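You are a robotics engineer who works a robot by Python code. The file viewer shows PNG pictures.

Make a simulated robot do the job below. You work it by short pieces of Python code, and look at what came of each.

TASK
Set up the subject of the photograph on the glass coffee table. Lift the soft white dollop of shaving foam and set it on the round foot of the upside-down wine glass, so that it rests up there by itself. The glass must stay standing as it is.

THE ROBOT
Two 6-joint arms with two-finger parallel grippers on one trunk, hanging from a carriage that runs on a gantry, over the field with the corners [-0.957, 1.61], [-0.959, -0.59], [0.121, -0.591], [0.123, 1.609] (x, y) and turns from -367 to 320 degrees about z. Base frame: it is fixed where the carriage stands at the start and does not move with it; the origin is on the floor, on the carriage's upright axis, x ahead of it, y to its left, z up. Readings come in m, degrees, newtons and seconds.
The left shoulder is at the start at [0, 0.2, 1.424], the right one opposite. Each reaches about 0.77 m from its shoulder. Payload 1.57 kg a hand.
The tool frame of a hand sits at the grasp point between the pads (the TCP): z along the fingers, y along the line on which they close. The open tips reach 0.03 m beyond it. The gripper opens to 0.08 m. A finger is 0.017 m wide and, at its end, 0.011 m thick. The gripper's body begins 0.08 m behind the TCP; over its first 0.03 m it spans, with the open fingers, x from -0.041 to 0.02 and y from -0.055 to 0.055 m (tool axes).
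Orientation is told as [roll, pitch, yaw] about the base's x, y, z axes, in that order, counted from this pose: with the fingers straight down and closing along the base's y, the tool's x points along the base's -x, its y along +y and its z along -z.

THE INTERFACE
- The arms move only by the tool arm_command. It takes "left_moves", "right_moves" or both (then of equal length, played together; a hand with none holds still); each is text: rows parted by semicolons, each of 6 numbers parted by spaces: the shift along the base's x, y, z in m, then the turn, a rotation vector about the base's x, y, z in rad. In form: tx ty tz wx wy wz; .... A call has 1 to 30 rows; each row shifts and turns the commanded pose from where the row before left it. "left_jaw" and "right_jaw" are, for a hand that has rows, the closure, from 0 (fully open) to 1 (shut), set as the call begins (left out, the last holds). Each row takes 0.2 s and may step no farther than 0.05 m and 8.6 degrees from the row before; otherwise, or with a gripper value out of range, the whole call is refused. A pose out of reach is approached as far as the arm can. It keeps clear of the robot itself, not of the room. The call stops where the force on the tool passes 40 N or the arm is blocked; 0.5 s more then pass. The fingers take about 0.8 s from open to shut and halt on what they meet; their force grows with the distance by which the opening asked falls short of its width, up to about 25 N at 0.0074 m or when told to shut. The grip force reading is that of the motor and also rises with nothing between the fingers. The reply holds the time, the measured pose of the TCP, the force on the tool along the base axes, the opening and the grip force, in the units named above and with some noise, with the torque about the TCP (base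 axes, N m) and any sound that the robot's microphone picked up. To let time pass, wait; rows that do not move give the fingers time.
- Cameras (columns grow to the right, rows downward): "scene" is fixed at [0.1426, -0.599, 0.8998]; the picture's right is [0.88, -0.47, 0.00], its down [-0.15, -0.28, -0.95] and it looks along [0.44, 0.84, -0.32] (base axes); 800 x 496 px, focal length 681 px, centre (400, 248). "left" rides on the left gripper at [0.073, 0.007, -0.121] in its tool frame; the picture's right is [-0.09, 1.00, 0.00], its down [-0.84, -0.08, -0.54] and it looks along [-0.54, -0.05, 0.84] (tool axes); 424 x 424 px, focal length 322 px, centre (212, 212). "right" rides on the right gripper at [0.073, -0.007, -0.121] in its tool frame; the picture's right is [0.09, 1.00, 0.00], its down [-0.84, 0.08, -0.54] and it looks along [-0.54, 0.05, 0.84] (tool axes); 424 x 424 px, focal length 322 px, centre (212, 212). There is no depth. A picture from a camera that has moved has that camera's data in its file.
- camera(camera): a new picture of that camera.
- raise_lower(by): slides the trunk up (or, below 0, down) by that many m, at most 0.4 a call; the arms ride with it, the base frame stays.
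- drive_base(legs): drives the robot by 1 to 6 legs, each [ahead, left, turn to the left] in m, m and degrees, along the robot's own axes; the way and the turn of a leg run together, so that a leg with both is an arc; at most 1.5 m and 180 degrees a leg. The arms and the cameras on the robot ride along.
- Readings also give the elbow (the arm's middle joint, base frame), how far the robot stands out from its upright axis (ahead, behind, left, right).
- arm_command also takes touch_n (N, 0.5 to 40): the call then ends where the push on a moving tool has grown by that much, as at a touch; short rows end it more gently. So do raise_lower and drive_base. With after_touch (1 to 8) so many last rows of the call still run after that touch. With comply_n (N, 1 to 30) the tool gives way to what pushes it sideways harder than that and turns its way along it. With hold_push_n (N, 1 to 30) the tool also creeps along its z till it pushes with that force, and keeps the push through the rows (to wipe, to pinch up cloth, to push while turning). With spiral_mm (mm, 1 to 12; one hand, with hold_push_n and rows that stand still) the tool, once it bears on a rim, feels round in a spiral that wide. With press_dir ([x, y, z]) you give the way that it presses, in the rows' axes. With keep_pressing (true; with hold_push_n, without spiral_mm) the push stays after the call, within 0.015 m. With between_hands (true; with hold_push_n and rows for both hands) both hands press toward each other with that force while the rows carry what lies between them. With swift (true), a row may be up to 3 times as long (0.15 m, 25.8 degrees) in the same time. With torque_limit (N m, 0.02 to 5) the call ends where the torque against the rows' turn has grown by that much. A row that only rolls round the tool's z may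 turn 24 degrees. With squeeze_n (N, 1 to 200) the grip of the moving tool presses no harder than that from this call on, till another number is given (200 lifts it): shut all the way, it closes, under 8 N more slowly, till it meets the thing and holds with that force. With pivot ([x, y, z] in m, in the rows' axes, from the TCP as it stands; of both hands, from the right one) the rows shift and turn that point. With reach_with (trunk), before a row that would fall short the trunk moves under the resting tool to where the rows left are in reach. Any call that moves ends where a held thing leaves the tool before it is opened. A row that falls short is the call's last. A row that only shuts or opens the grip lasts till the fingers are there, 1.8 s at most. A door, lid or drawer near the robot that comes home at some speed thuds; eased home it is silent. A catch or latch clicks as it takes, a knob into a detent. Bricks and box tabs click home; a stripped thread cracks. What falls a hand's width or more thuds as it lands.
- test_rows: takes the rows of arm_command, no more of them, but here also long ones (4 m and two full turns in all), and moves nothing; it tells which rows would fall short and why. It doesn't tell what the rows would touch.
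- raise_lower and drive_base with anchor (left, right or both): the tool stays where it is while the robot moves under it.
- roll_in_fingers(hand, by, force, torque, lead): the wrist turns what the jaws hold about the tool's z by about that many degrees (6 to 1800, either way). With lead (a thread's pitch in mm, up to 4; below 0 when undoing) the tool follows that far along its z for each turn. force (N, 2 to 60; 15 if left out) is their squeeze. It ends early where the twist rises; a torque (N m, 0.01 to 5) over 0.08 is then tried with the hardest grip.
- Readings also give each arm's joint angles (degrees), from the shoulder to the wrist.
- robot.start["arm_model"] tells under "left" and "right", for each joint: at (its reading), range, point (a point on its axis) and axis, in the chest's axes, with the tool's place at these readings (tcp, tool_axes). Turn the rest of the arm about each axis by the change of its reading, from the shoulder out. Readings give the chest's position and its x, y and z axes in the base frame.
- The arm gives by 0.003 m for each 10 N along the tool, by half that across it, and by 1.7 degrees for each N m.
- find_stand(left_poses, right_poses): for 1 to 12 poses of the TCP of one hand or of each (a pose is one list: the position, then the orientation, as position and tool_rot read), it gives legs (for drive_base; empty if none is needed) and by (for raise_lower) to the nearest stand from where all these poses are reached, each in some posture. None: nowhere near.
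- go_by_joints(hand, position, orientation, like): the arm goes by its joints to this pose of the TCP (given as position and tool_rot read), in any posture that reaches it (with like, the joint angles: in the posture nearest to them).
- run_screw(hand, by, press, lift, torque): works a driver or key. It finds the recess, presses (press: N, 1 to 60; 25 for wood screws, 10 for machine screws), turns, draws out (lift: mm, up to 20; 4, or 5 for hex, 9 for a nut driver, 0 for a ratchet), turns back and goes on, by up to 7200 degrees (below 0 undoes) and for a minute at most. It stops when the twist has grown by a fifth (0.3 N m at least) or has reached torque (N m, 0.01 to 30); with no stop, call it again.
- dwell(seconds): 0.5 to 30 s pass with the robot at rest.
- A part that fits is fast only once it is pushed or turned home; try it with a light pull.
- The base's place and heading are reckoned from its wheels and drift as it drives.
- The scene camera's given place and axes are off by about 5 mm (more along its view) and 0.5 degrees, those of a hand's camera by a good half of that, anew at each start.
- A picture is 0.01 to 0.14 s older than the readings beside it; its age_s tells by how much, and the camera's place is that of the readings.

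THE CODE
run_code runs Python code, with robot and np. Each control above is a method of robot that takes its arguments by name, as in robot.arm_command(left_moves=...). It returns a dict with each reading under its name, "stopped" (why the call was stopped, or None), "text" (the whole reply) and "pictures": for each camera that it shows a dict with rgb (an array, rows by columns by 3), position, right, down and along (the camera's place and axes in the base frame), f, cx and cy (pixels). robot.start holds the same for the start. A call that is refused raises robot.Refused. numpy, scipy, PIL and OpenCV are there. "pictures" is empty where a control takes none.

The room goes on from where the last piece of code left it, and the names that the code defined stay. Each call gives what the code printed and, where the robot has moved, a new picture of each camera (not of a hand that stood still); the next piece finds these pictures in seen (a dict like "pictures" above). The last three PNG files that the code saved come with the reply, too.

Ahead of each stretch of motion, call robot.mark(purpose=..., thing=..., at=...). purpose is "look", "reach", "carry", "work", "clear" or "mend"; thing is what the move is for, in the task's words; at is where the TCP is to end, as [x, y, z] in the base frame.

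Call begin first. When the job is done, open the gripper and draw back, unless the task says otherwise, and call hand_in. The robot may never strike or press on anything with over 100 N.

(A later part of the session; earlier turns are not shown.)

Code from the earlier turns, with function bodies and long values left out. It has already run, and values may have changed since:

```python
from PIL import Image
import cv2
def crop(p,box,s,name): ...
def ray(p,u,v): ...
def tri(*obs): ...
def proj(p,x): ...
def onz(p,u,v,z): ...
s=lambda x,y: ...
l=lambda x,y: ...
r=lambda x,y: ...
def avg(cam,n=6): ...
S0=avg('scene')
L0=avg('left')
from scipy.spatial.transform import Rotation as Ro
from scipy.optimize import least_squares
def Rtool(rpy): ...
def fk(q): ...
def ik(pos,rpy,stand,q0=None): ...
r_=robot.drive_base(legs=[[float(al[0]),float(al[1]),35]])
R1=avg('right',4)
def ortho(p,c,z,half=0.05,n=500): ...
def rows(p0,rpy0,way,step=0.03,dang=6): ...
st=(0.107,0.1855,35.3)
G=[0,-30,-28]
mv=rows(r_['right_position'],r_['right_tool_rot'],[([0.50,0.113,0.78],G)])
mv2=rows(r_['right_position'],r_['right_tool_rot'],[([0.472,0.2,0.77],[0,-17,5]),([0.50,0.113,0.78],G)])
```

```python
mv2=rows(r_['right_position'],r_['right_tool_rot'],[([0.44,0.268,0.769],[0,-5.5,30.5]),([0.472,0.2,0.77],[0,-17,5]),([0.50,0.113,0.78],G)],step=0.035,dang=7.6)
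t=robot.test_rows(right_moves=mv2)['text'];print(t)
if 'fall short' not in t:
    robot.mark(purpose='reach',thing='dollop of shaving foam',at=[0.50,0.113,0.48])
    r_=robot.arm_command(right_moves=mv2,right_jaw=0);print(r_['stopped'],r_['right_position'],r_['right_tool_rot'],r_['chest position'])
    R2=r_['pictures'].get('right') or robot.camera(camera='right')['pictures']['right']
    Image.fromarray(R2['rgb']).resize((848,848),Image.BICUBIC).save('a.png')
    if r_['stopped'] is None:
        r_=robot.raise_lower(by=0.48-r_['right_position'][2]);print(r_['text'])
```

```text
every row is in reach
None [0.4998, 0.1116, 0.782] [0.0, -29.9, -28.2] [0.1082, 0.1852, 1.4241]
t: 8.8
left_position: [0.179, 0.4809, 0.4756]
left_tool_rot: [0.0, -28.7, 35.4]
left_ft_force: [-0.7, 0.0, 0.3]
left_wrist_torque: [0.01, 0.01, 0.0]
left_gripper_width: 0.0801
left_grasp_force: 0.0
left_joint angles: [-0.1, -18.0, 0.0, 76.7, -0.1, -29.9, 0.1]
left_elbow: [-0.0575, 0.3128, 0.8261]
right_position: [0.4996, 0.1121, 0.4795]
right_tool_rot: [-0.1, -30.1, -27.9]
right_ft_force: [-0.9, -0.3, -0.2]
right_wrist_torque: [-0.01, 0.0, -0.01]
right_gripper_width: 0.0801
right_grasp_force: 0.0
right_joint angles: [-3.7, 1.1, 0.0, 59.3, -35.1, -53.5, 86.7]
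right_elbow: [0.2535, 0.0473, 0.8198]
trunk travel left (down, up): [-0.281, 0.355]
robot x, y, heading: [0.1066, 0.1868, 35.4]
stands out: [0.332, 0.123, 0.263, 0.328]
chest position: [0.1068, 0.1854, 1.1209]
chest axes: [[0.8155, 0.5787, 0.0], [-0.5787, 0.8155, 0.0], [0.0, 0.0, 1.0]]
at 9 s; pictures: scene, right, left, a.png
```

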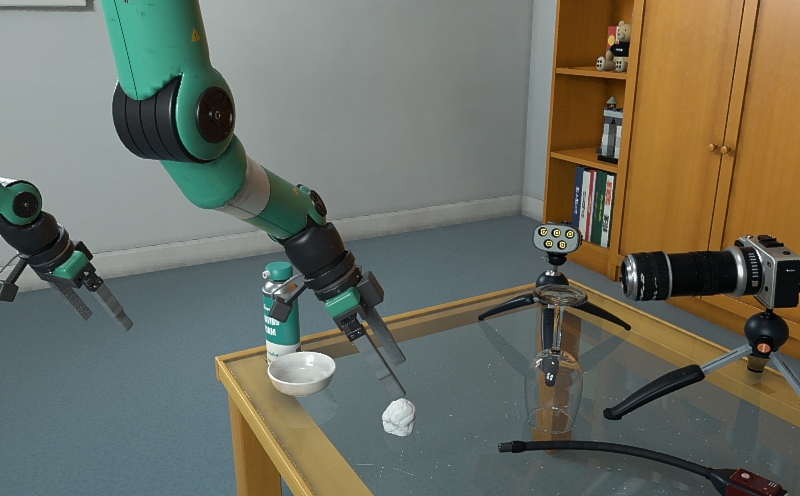

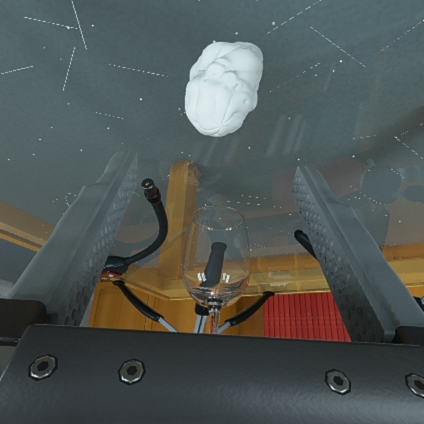

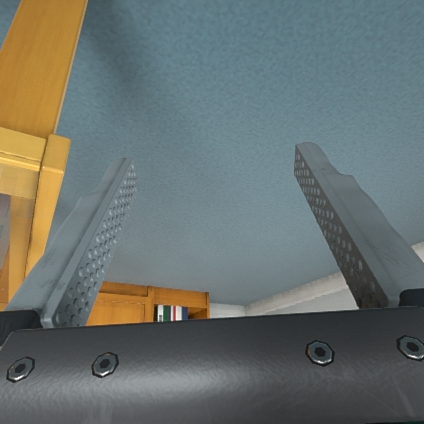

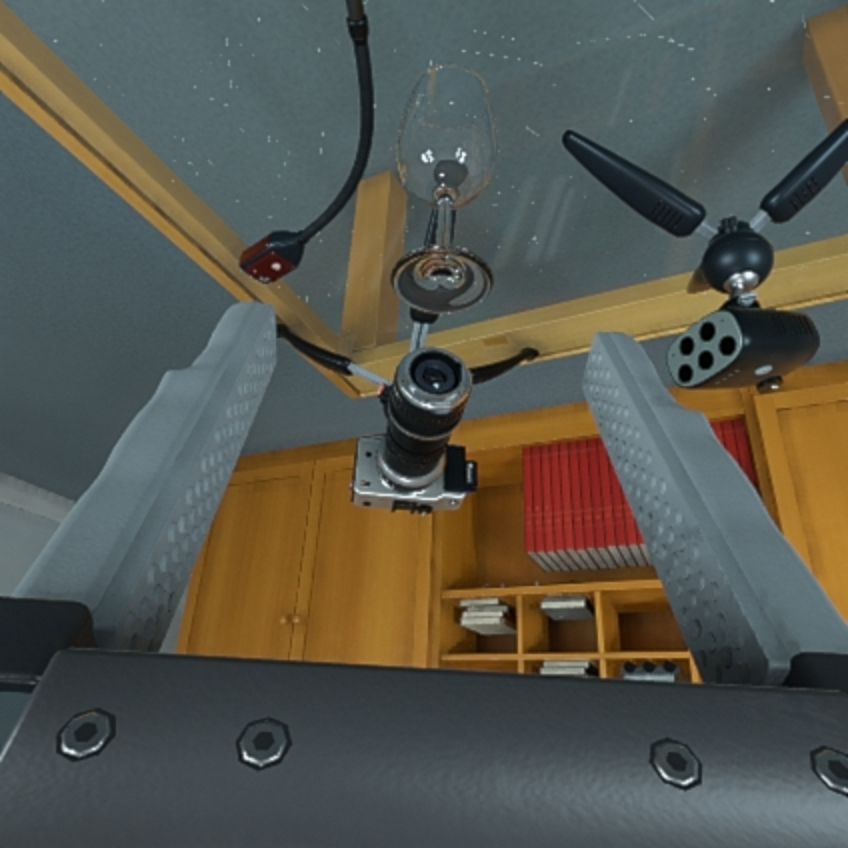

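```python
R3=avg('right',6)
crop(R3,(120,0,380,330),4,'a.png');crop(R2,(160,0,360,170),6,'b.png')
def plane(p,z,xr=(0.60,0.78),yr=(-0.1,0.22),res=0.0005):
    X,Y=np.meshgrid(np.arange(xr[1],xr[0],-res),np.arange(yr[1],yr[0],-res),indexing='ij')
    D=np.stack([X,Y,np.full_like(X,z)],-1)-np.array(p['position'])
    w=D@np.array(p['along']);u=p['cx']+p['f']*(D@np.array(p['right']))/w-.5;v=p['cy']+p['f']*(D@np.array(p['down']))/w-.5
    return cv2.remap(p['rgb'],u.astype('f4'),v.astype('f4'),cv2.INTER_CUBIC)
Image.fromarray(np.hstack([plane(p,0.374,(0.42,0.78),(-0.05,0.25)) for p in(R1,R2,R3)])).save('c.png')
print(tri((R1,74,21),(R3,223,88)),tri((R1,74,21),(R3,223,88),s(157,630)))
```

```text
(array([0.5075, 0.1099, 0.4   ]), [0.0013, 0.0013]) (array([0.5125, 0.1074, 0.3935]), [0.0034, 0.0015, 0.0031])
at 9 s; pictures: a.png, b.png, c.png
```

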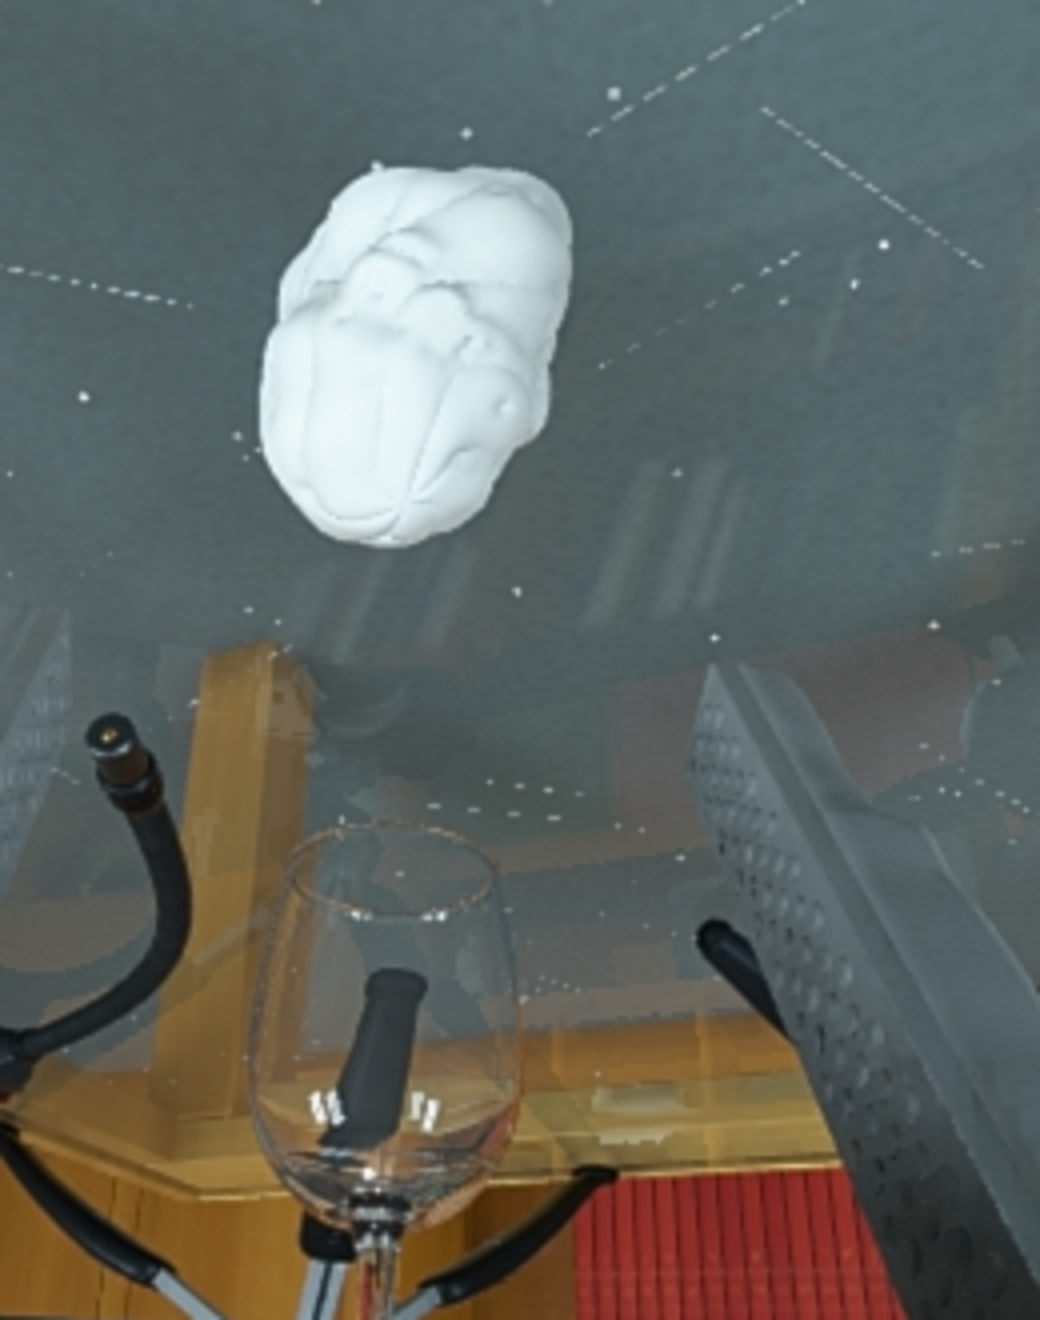

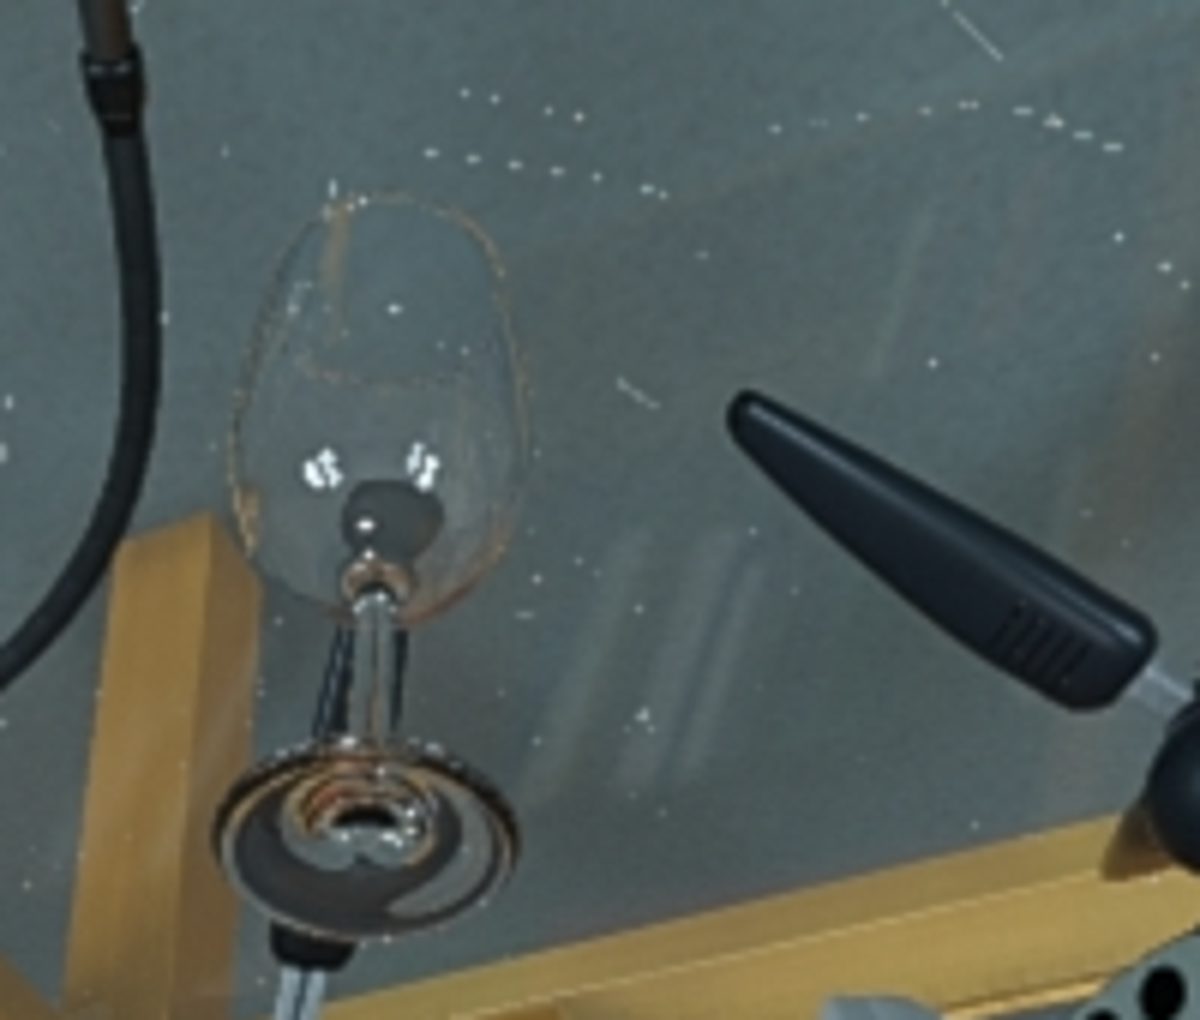

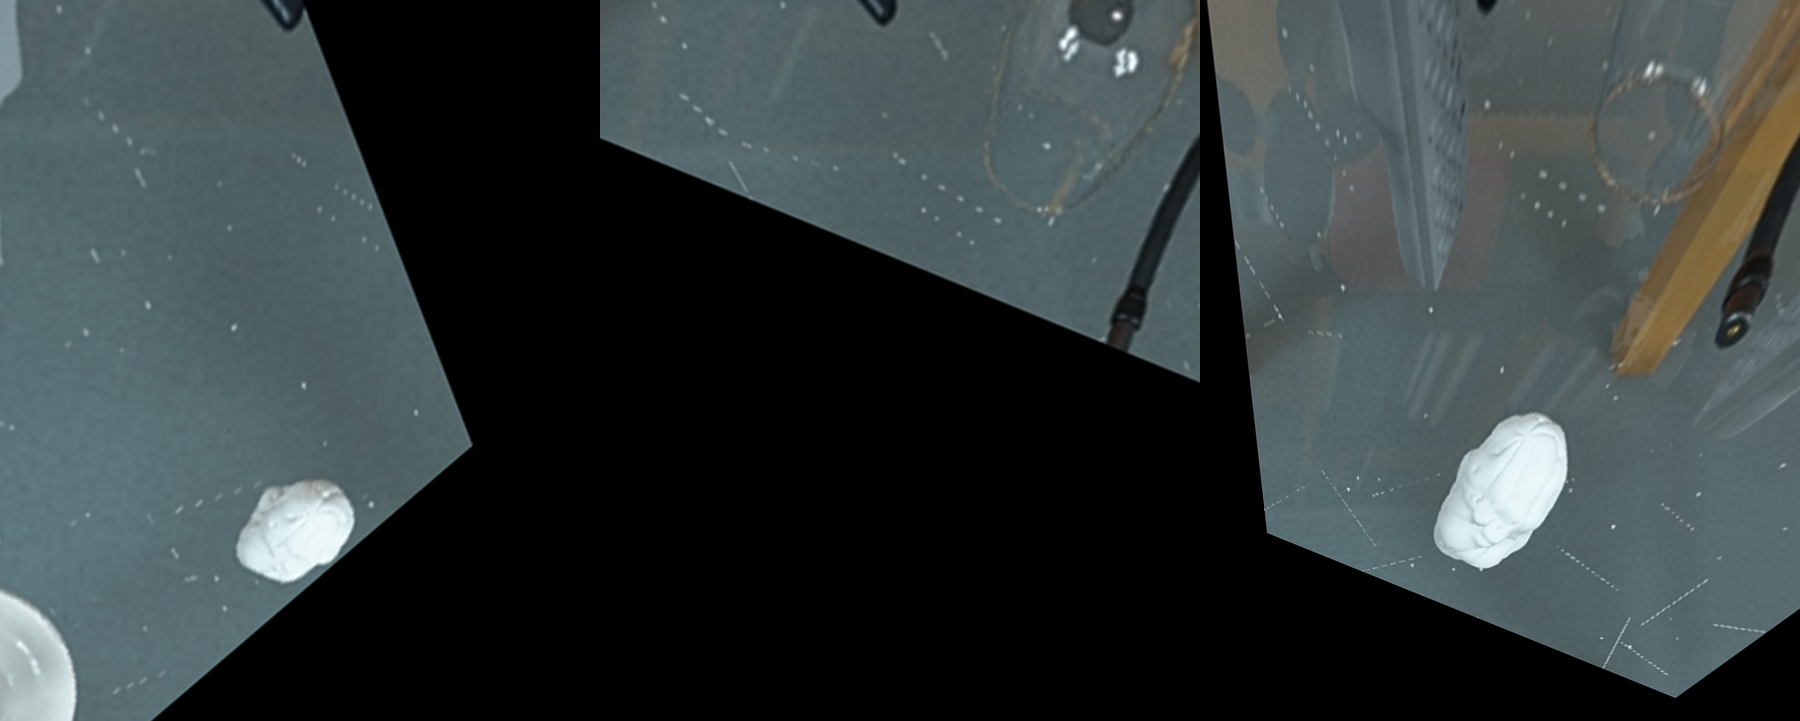

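```python
def refine(p,uv,rad=2):
    g=p['rgb'].astype(float).mean(2);u,v=int(uv[0]),int(uv[1])
    w=g[v-rad:v+rad+1,u-rad:u+rad+1];w=np.clip(w-np.median(w)-0.3*(w.max()-np.median(w)),0,None)
    V,U=np.mgrid[v-rad:v+rad+1,u-rad:u+rad+1]
    return np.array([(U*w).sum(),(V*w).sum()])/w.sum()+.5
pl=lambda p,c,r_:refine(p,proj(p,[0.78-r_*0.0005,0.25-c*0.0005,0.374]))
V={'R1':R1,'R2':R2,'R3':R3,'S':S0}
sp=[{'R1':(234,327),'R3':(231,310)},{'R1':(304,385),'R3':(302,370)},{'R1':(416,412),'R3':(415,398)},{'R1':(148,305),'R3':(143,287)},{'R1':(217,578),'R3':(212,565)},{'R2':(447,146),'R3':(452,135)},{'R2':(285,116),'R3':(287,104)},{'R2':(85,46),'R3':(85,33),'R1':(87,50)}]
tr=[({k:pl(V[k],*v) for k,v in d.items()},True) for d in sp]
a3=lambda x,y:np.array([120+x/4,y/4]);b2=lambda x,y:np.array([160+x/6,y/6]);ss=lambda x,y:np.array([360+x/4,260+y/4])
tr+=[({'R3':a3(394,870),'R2':b2(395,290),'S':ss(762,641)},True),
     ({'R3':a3(378,1226),'R2':b2(376,592),'S':ss(785,367)},False),
     ({'R2':b2(367,846),'S':ss(801,138)},False),
     ({'R3':a3(108,737),'S':ss(556,750)},False)]
def adj(p,e):
    B=np.array([p['right'],p['down'],p['along']],float).T;U,_,Vt=np.linalg.svd(B);B=U@Vt
    B2=B@Ro.from_rotvec(e[3:]).as_matrix();q=dict(p);q['position']=np.array(p['position'])+B@e[:3]
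    q['right'],q['down'],q['along']=B2.T;return q
def bundle(V,tr,known=[]):
    names=list(V)
    def cams(x): return {k:adj(adj(V[k],x[6:12] if k[0]=='S' else x[:6]),x[13+6*i:19+6*i]) for i,k in enumerate(names)}
    n0=13+6*len(names)
    def f(x):
        C=cams(x);o=[x[:3]/0.003,x[3:6]/np.radians(.3),x[6:9]/[.005,.005,.008],x[9:12]/np.radians(.5),x[13:n0]/np.tile([.0007]*3+[np.radians(.08)]*3,len(names))]
        for i,(d,ont) in enumerate(tr):
            X=x[n0+3*i:n0+3*i+3]
            for k,uv in d.items():o.append((proj(C[k],X)-uv)/0.6)
            if ont:o.append([(X[2]-x[12])/0.0005])
        for k,X,uv,sg in known:o.append((proj(C[k],X)-uv)/sg)
        return np.concatenate(o)
    x0=np.r_[np.zeros(12),0.378,np.zeros(6*len(names)),np.concatenate([tri(*[(V[k],*uv) for k,uv in d.items()])[0] for d,_ in tr])]
    s_=least_squares(f,x0,x_scale=0.001);sd=np.sqrt(np.diag(np.linalg.inv(s_.jac.T@s_.jac)));x=s_.x
    print('cost',s_.cost,len(s_.fun)-len(x),'hand',x[:3].round(4),np.degrees(x[3:6]).round(2),'scene',x[6:9].round(4),np.degrees(x[9:12]).round(2),'table',x[12].round(4),sd[12].round(4))
    return x,cams(x),x[n0:].reshape(-1,3),sd[n0:].reshape(-1,3)
xb,C,X,SD=bundle(V,tr);print(X[-4:].round(4),SD[-4:].round(4))
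print(tri((C['R1'],74,21),(C['R3'],223,88),(C['S'],*ss(157,630))))
Image.fromarray(np.hstack([ortho(C[k],(0.511,0.108),0.398) for k in('R1','R3','S')])).save('a.png')
S1=avg('scene',4);crop(S1,(330,300,450,450),7,'b.png')
```

```text
cost 8.042290487837022 26 hand [-0.0021  0.     -0.0013] [-0.36 -0.07  0.01] scene [ 0.001  -0.      0.0032] [ 0.04 -0.08  0.52] table 0.3798 0.0031
[[ 0.7023  0.0247  0.3797]
 [ 0.7046  0.0232  0.484 ]
 [ 0.7043  0.0238  0.5653]
 [ 0.5958 -0.0046  0.3901]] [[0.0022 0.0026 0.0031]
 [0.0022 0.0026 0.0029]
 [0.0024 0.0026 0.0029]
 [0.0019 0.0025 0.003 ]]
(array([0.5123, 0.1069, 0.3959]), [0.0003, 0.0011, 0.0009])
at 9 s; pictures: a.png, b.png
```

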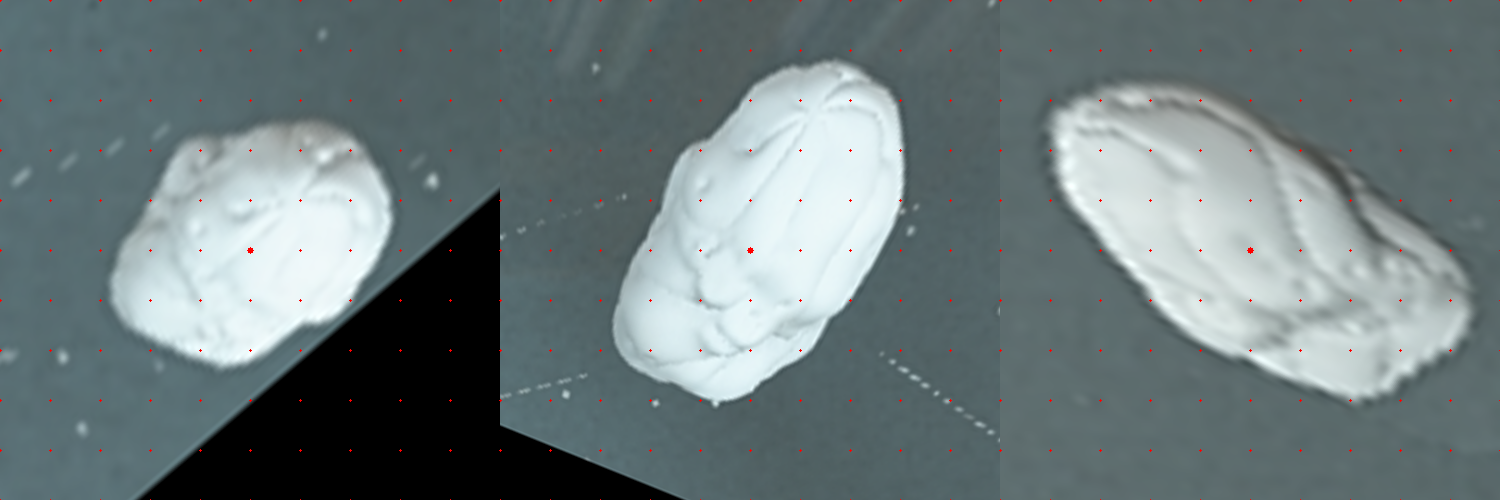

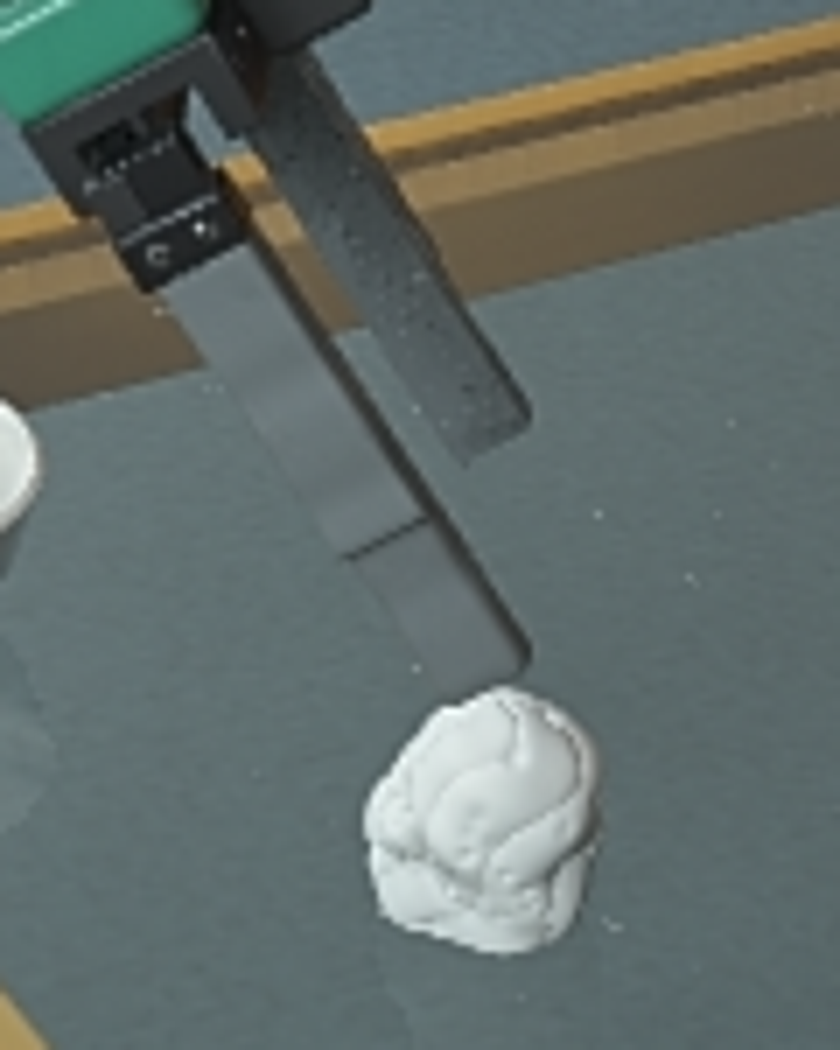

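```python
p_=np.array(r_['right_position']);Rt=Rtool(r_['right_tool_rot'])
kn=[('S',p_+Rt@[0.0085,0.04,0.03],np.array([396.7,366.6]),1.0),('S',p_+Rt@[-0.0085,0.04,0.03],np.array([406.4,360.3]),1.0)]
for k,X_,uv,_ in kn:print(proj(C[k],X_),uv)
for sy in(1,-1):print(proj(C['R3'],p_+Rt@[0.0085,sy*0.04,0.03]),proj(R3,p_+Rt@[0.0085,sy*0.04,0.03]))
xb,C,X,SD=bundle(V,tr,kn);print(X[-4:].round(4));fc=tri((C['R1'],74,21),(C['R3'],223,88),(C['S'],*ss(157,630)));print(fc)
zt=xb[12]
if abs(zt-0.38)<0.004:
    hd=np.array([np.cos(np.radians(-28)),np.sin(np.radians(-28))])
    gp=np.r_[fc[0][:2]-0.0105*hd,zt+0.036];print(gp)
    robot.mark(purpose='reach',thing='dollop of shaving foam',at=gp.tolist())
    r_=robot.raise_lower(by=-0.045)
    r_=robot.arm_command(right_moves=rows(r_['right_position'],G,[(gp,G)],step=0.006),touch_n=4);print(r_['text'])
```

```text
[394.17901772 368.5874919 ] [396.7 366.6]
[404.89169221 362.89936547] [406.4 360.3]
[295.84574194 162.59237769] [291.97438452 164.13479252]
[138.97011344 149.30579561] [133.8049566  150.70158645]
cost 9.811014370121262 30 hand [-0.0031 -0.002  -0.0009] [-0.34  0.05 -0.01] scene [0.0007 0.0002 0.0008] [-0.09 -0.24  0.27] table 0.3779 0.0018
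[[ 0.7009  0.0249  0.3779]
 [ 0.7029  0.0235  0.4823]
 [ 0.7022  0.0243  0.564 ]
 [ 0.5946 -0.0047  0.3881]]
(array([0.5108, 0.1065, 0.3938]), [0.0007, 0.0006, 0.0003])
[0.50152905 0.11142945 0.41390055]
t: 11.4
left_position: [0.1793, 0.4797, 0.4313]
left_tool_rot: [0.1, -28.7, 35.3]
left_ft_force: [-0.1, 0.2, 0.2]
left_wrist_torque: [0.03, -0.02, -0.01]
left_gripper_width: 0.0801
left_grasp_force: 0.2
left_joint angles: [-0.1, -18.2, 0.0, 76.9, -0.1, -30.1, 0.2]
left_elbow: [-0.0592, 0.3132, 0.7779]
right_position: [0.5009, 0.1108, 0.4131]
right_tool_rot: [-0.2, -30.1, -27.9]
right_ft_force: [-0.7, 1.2, -0.5]
right_wrist_torque: [0.01, 0.0, 0.01]
right_gripper_width: 0.0801
right_grasp_force: 0.1
right_joint angles: [-3.1, 5.4, 0.0, 46.9, -39.2, -46.7, 92.6]
right_elbow: [0.2731, 0.0613, 0.7805]
right joints allow a turn about the tool's z of: [80.0, -260.0]
trunk travel left (down, up): [-0.236, 0.4]
robot x, y, heading: [0.1065, 0.1868, 35.4]
stands out: [0.332, 0.124, 0.263, 0.33]
chest position: [0.1071, 0.1846, 1.0762]
chest axes: [[0.8155, 0.5787, 0.0], [-0.5787, 0.8155, 0.0], [0.0, 0.0, 1.0]]
at 11 s; pictures: scene, right, left
```

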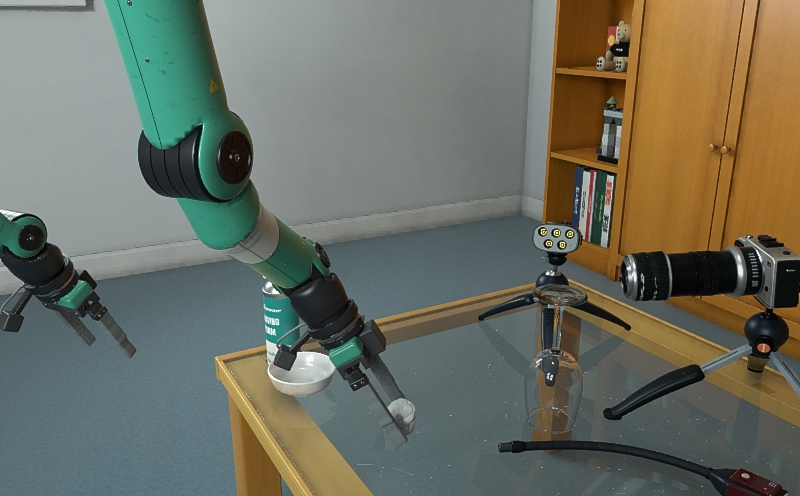

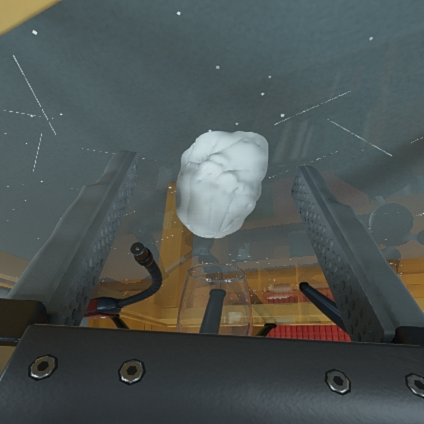

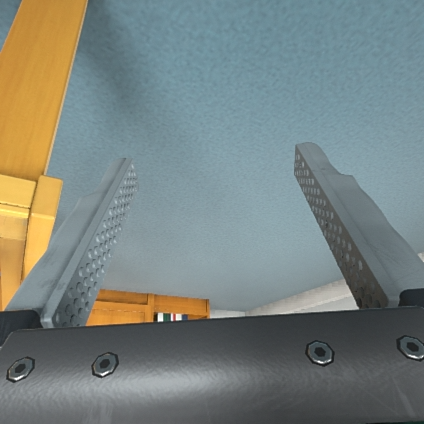

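```python
R4=avg('right',4)
robot.mark(purpose='reach',thing='dollop of shaving foam',at=gp.tolist())
r_=robot.arm_command(right_moves='0 0 0 0 0 0',right_jaw=0.6,squeeze_n=2);print(r_['text'])
R5=avg('right',4);S5=avg('scene',4)
Image.fromarray(np.hstack([R4['rgb'][90:290,110:330],R5['rgb'][90:290,110:330]])).resize((1320,600),Image.BICUBIC).save('a.png');crop(S5,(340,350,450,460),8,'b.png')
```

```text
t: 15.1
left_position: [0.1794, 0.4798, 0.4312]
left_tool_rot: [0.1, -28.7, 35.3]
left_ft_force: [-0.7, 0.5, -0.3]
left_mean force: [-0.03, 0.04, 0.02]
left_wrist_torque: [-0.02, -0.01, -0.01]
left_gripper_width: 0.0801
left_grasp_force: 0.1
left_joint angles: [-0.1, -18.2, 0.0, 76.9, -0.1, -30.1, 0.2]
left_elbow: [-0.0592, 0.3132, 0.7779]
right_position: [0.501, 0.111, 0.4132]
right_tool_rot: [-0.1, -30.1, -27.9]
right_ft_force: [0.3, -0.4, -0.4]
right_mean force: [-0.11, 0.11, -0.06]
right_wrist_torque: [0.03, 0.05, 0.01]
right_gripper_width: 0.0314
right_grasp_force: 0.9
right_joint angles: [-3.1, 5.4, 0.0, 46.9, -39.2, -46.7, 92.6]
right_elbow: [0.2731, 0.0613, 0.7805]
right joints allow a turn about the tool's z of: [80.0, -260.0]
trunk travel left (down, up): [-0.236, 0.4]
robot x, y, heading: [0.1065, 0.1868, 35.4]
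stands out: [0.311, 0.124, 0.263, 0.319]
chest position: [0.1072, 0.1847, 1.0762]
chest axes: [[0.8155, 0.5787, 0.0], [-0.5787, 0.8155, 0.0], [0.0, 0.0, 1.0]]
at 15 s; pictures: scene, right, a.png, b.png
```

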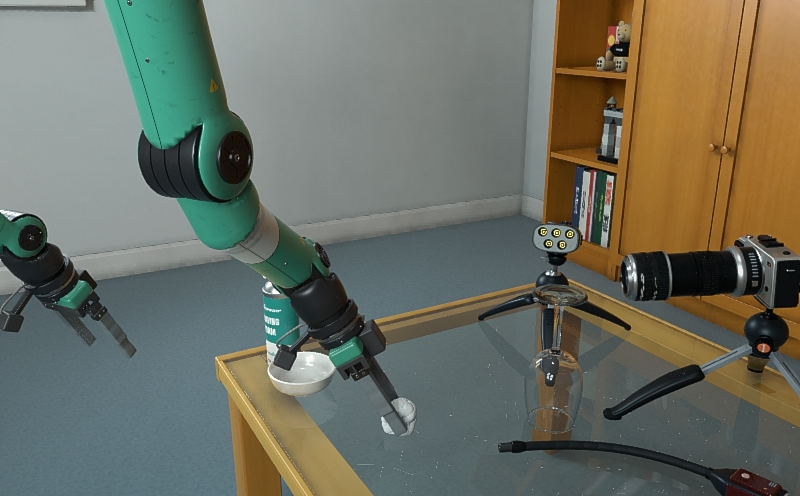

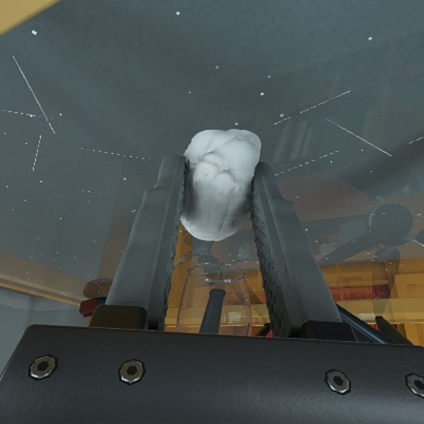

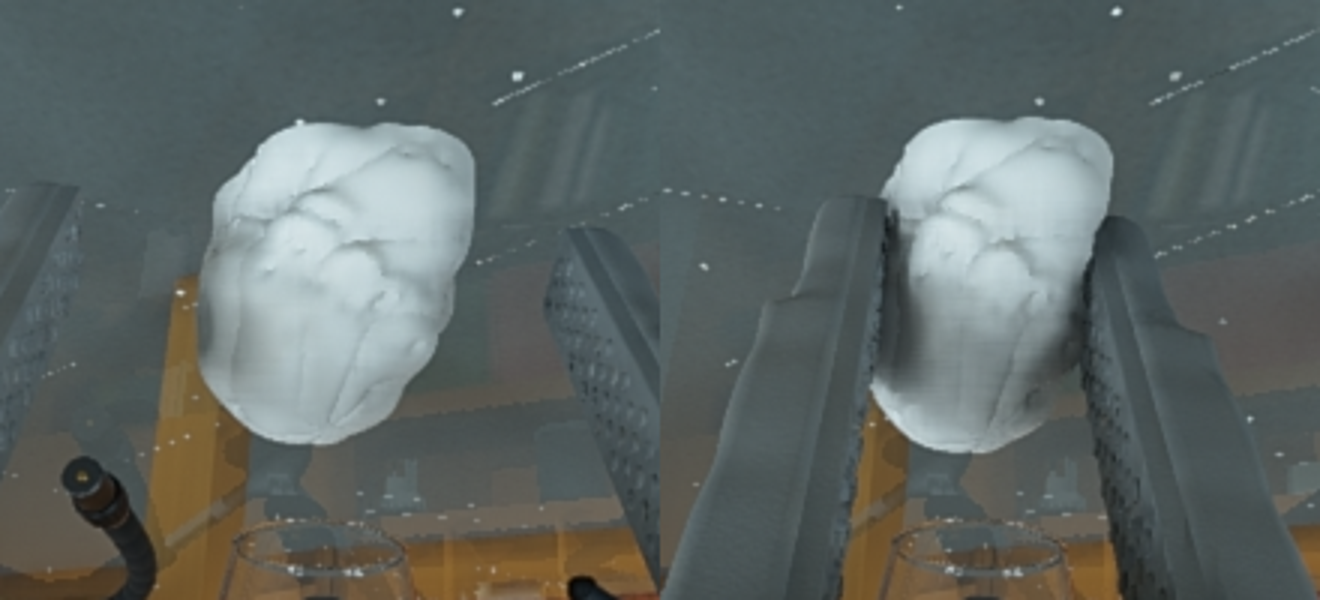

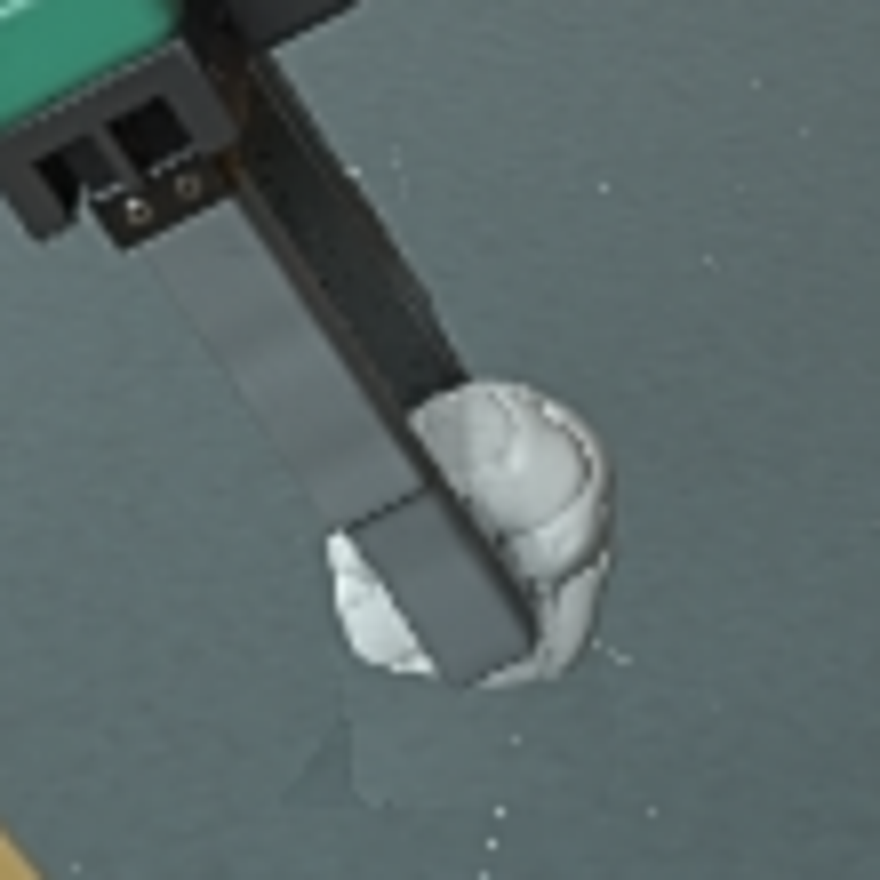

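```python
grasp=np.array(r_['right_position'])
robot.mark(purpose='carry',thing='dollop of shaving foam',at=[0.692,0.026,0.60])
r_=robot.arm_command(right_moves='0 0 0.004 0 0 0; 0 0 0.008 0 0 0; 0 0 0.008 0 0 0');print(r_['stopped'],r_['right_position'],r_['right_gripper_width'],r_['right_grasp_force'])
R6=avg('right',4);S6=avg('scene',4)
Image.fromarray(np.hstack([R5['rgb'][90:290,110:330],R6['rgb'][90:290,110:330]])).resize((1320,600),Image.BICUBIC).save('a.png');crop(S6,(340,350,450,460),8,'b.png')
for z in(1.18,1.195,1.21):
  for yw in(-10,0):
    q=None;print(z,yw)
    for p,y_ in(([0.501,0.111,z-0.643],-28),([0.56,0.085,0.585],-16+yw/2),([0.62,0.058,0.615],yw-3),([0.692,0.026,0.62],yw),([0.692,0.026,0.595],yw),([0.665,0.03,0.655],yw)):
        q,e=ik(p,[0,-30,y_],st+(z,),q);print('   ',np.round(p,3),q.round(0),round(e,4))
```

```text
None [0.5023, 0.1122, 0.434] 0.0314 0.2
1.18 -10
    [0.501 0.111 0.537] [ -3.   1.  59. -35. -53.  86.] 0.0
    [0.56  0.085 0.585] [ 11.   1.  73. -26. -54.  56.] 0.0
    [0.62  0.058 0.615] [ 23.   7.  73. -15. -53.  31.] 0.0
    [0.692 0.026 0.62 ] [ 32.  22.  53. -10. -45.  19.] 0.0
    [0.692 0.026 0.595] [ 32.  26.  38. -12. -36.  21.] 0.0
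    [0.665 0.03  0.655] [ 31.  12.  74.  -9. -55.  17.] 0.009
1.18 0
    [0.501 0.111 0.537] [ -3.   1.  59. -35. -53.  86.] 0.0
    [0.56  0.085 0.585] [ 13.  -0.  74. -23. -52.  49.] 0.0
    [0.62  0.058 0.615] [ 27.   5.  75.  -7. -51.  14.] 0.0
    [0.692 0.026 0.62 ] [ 35.  21.  54.  -0. -45.   1.] 0.0
    [0.692 0.026 0.595] [ 35.  25.  40.  -0. -35.   1.] 0.0
    [0.665 0.03  0.655] [ 34.  12.  75.  -1. -55.   2.] 0.007
1.195 -10
    [0.501 0.111 0.552] [ -3.   1.  59. -35. -53.  86.] 0.0
    [0.56  0.085 0.585] [ 11.   2.  67. -27. -50.  59.] 0.0
    [0.62  0.058 0.615] [ 23.   8.  68. -16. -49.  33.] 0.0
    [0.692 0.026 0.62 ] [ 32.  24.  45. -11. -40.  20.] 0.0
    [0.692 0.026 0.595] [ 32.  33.  19. -17. -24.  27.] 0.0
    [0.665 0.03  0.655] [ 31.  13.  70.  -9. -55.  18.] 0.0001
1.195 0
    [0.501 0.111 0.552] [ -3.   1.  59. -35. -53.  86.] 0.0
    [0.56  0.085 0.585] [ 13.   1.  69. -25. -48.  51.] 0.0
    [0.62  0.058 0.615] [ 27.   7.  70.  -8. -47.  15.] 0.0
    [0.692 0.026 0.62 ] [ 35.  23.  46.  -0. -39.   1.] 0.0
    [0.692 0.026 0.595] [ 35.  31.  25.  -1. -25.   1.] 0.0
    [0.665 0.03  0.655] [ 34.  13.  71.  -1. -54.   2.] 0.0
1.21 -10
    [0.501 0.111 0.567] [ -3.   1.  59. -35. -53.  86.] 0.0
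    [0.56  0.085 0.585] [ 11.   4.  60. -29. -46.  62.] 0.0
    [0.62  0.058 0.615] [ 23.   9.  62. -17. -45.  34.] 0.0
    [0.692 0.026 0.62 ] [ 32.  27.  34. -13. -33.  22.] 0.0
    [0.692 0.026 0.595] [ 32.  34.  14. -19. -20.  30.] 0.0105
    [0.665 0.03  0.655] [ 31.  14.  65.  -9. -51.  19.] 0.0
1.21 0
    [0.501 0.111 0.567] [ -3.   1.  59. -35. -53.  86.] 0.0
    [0.56  0.085 0.585] [ 13.   3.  62. -26. -44.  54.] 0.0
    [0.62  0.058 0.615] [ 27.   8.  64.  -8. -43.  16.] 0.0
    [0.692 0.026 0.62 ] [ 35.  26.  36.  -0. -32.   1.] 0.0
    [0.692 0.026 0.595] [ 35.  34.  14.  -1. -18.   1.] 0.0091
    [0.665 0.03  0.655] [ 34.  14.  66.  -1. -50.   2.] 0.0
at 16 s; pictures: scene, right, a.png, b.png
```

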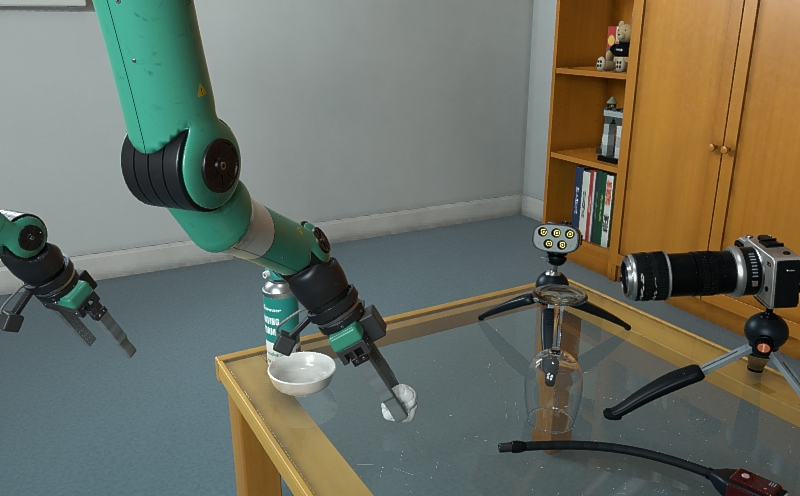

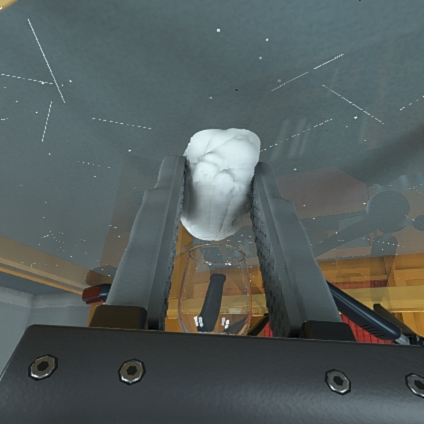

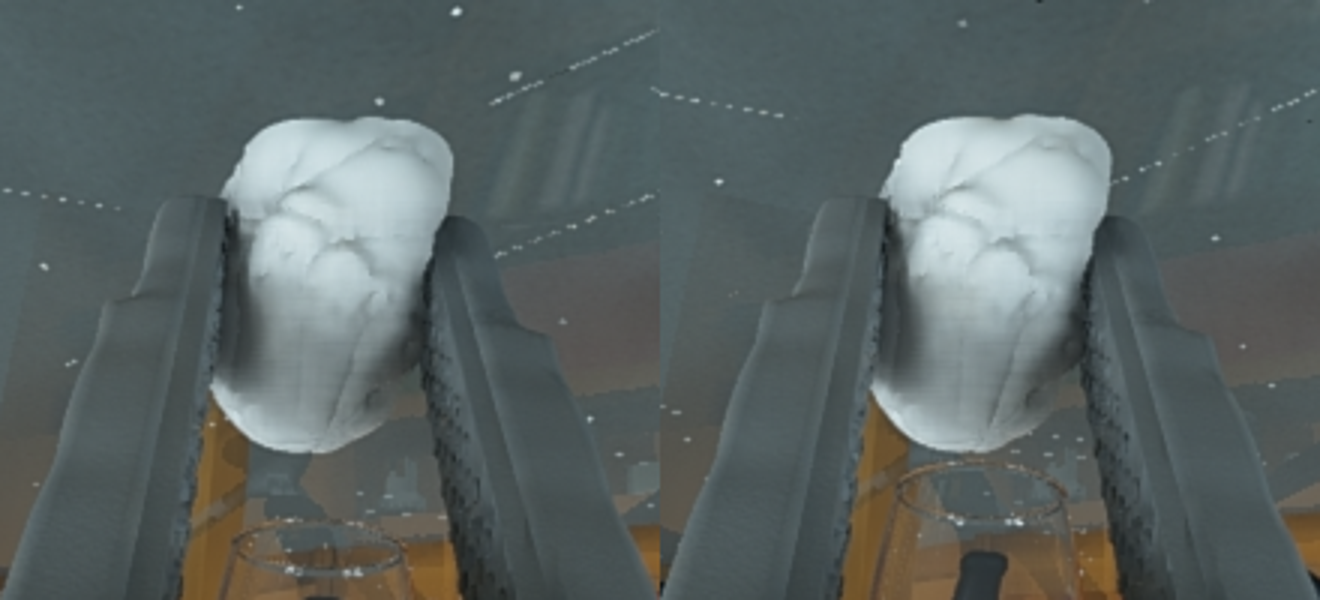

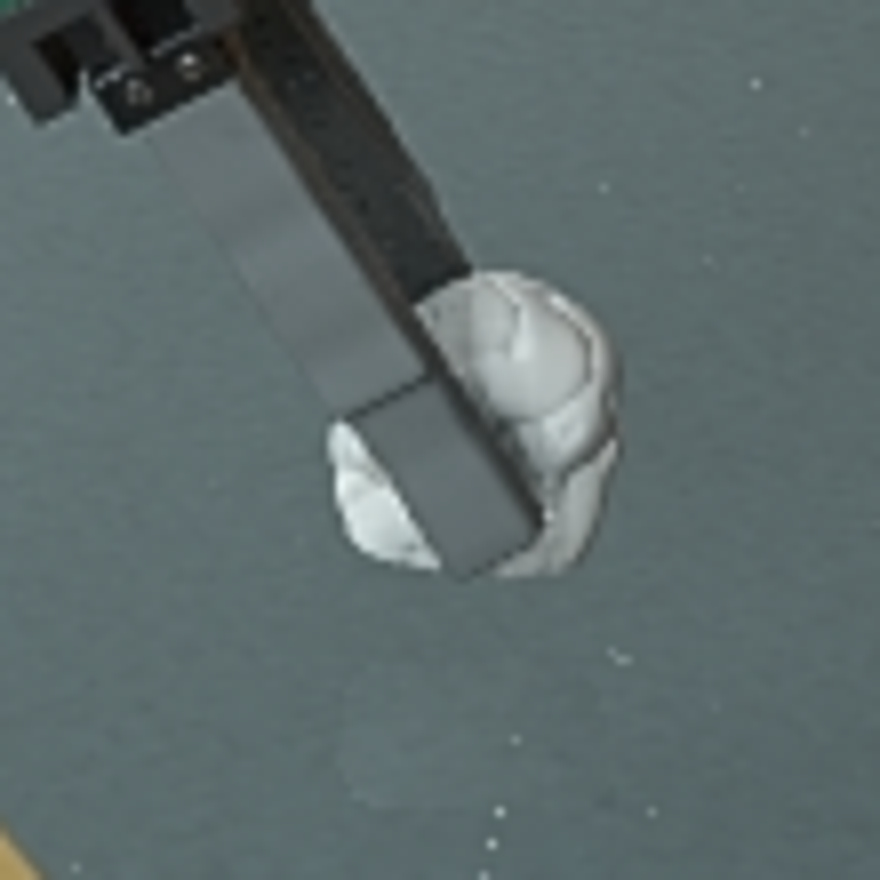

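```python
r_=robot.raise_lower(by=0.112);print(r_['stopped'],r_['right_position'],r_['chest position'])
R7=avg('right',2);Image.fromarray(R7['rgb']).resize((1272,1272),Image.BICUBIC).save('a.png')
H=[0,-30,-10]
mv=rows(r_['right_position'],G,[([0.525,0.10,0.56],[0,-30,-24]),([0.56,0.085,0.585],[0,-30,-19]),([0.62,0.058,0.616],[0,-30,-13]),([0.692,0.026,0.62],H)],step=0.022)
t=robot.test_rows(right_moves=mv)['text'];print(t)
held=R7['rgb'][140:220,195:240].mean();print(held,R6['rgb'][140:220,195:240].mean())
if 'fall short' not in t and held>140 and r_['stopped'] is None:
    r_=robot.arm_command(right_moves=mv);print(r_['text'])
    R8=avg('right',4);S8=avg('scene',4);crop(R8,(110,40,330,260),5,'b.png');crop(S8,(500,215,620,335),8,'c.png')
```

```text
None [0.5015, 0.11, 0.5445] [0.1087, 0.1857, 1.1883]
every row is in reach
185.94046296296295 176.68601851851852
t: 21.4
left_position: [0.1778, 0.4808, 0.5415]
left_tool_rot: [0.0, -28.7, 35.4]
left_ft_force: [-0.1, -0.4, -0.1]
left_wrist_torque: [0.02, -0.01, 0.02]
left_gripper_width: 0.0801
left_grasp_force: 0.1
left_joint angles: [-0.1, -18.1, 0.0, 76.7, 0.0, -30.0, 0.1]
left_elbow: [-0.0586, 0.3138, 0.8908]
right_position: [0.6909, 0.0261, 0.6197]
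right_tool_rot: [0.2, -29.9, -9.9]
right_ft_force: [0.8, -0.1, -0.3]
right_wrist_torque: [-0.02, 0.0, 0.01]
right_gripper_width: 0.0313
right_grasp_force: 0.5
right_joint angles: [31.7, 22.1, 0.0, 49.8, -9.7, -43.1, 19.0]
right_elbow: [0.3684, 0.0324, 0.9206]
right joints allow a turn about the tool's z of: [150.0, -190.0]
trunk travel left (down, up): [-0.348, 0.288]
robot x, y, heading: [0.1065, 0.1868, 35.4]
stands out: [0.418, 0.124, 0.263, 0.501]
chest position: [0.1086, 0.1857, 1.1883]
chest axes: [[0.8155, 0.5787, -0.0001], [-0.5787, 0.8155, 0.0], [0.0001, 0.0, 1.0]]
at 21 s; pictures: scene, right, left, a.png, b.png, c.png
```

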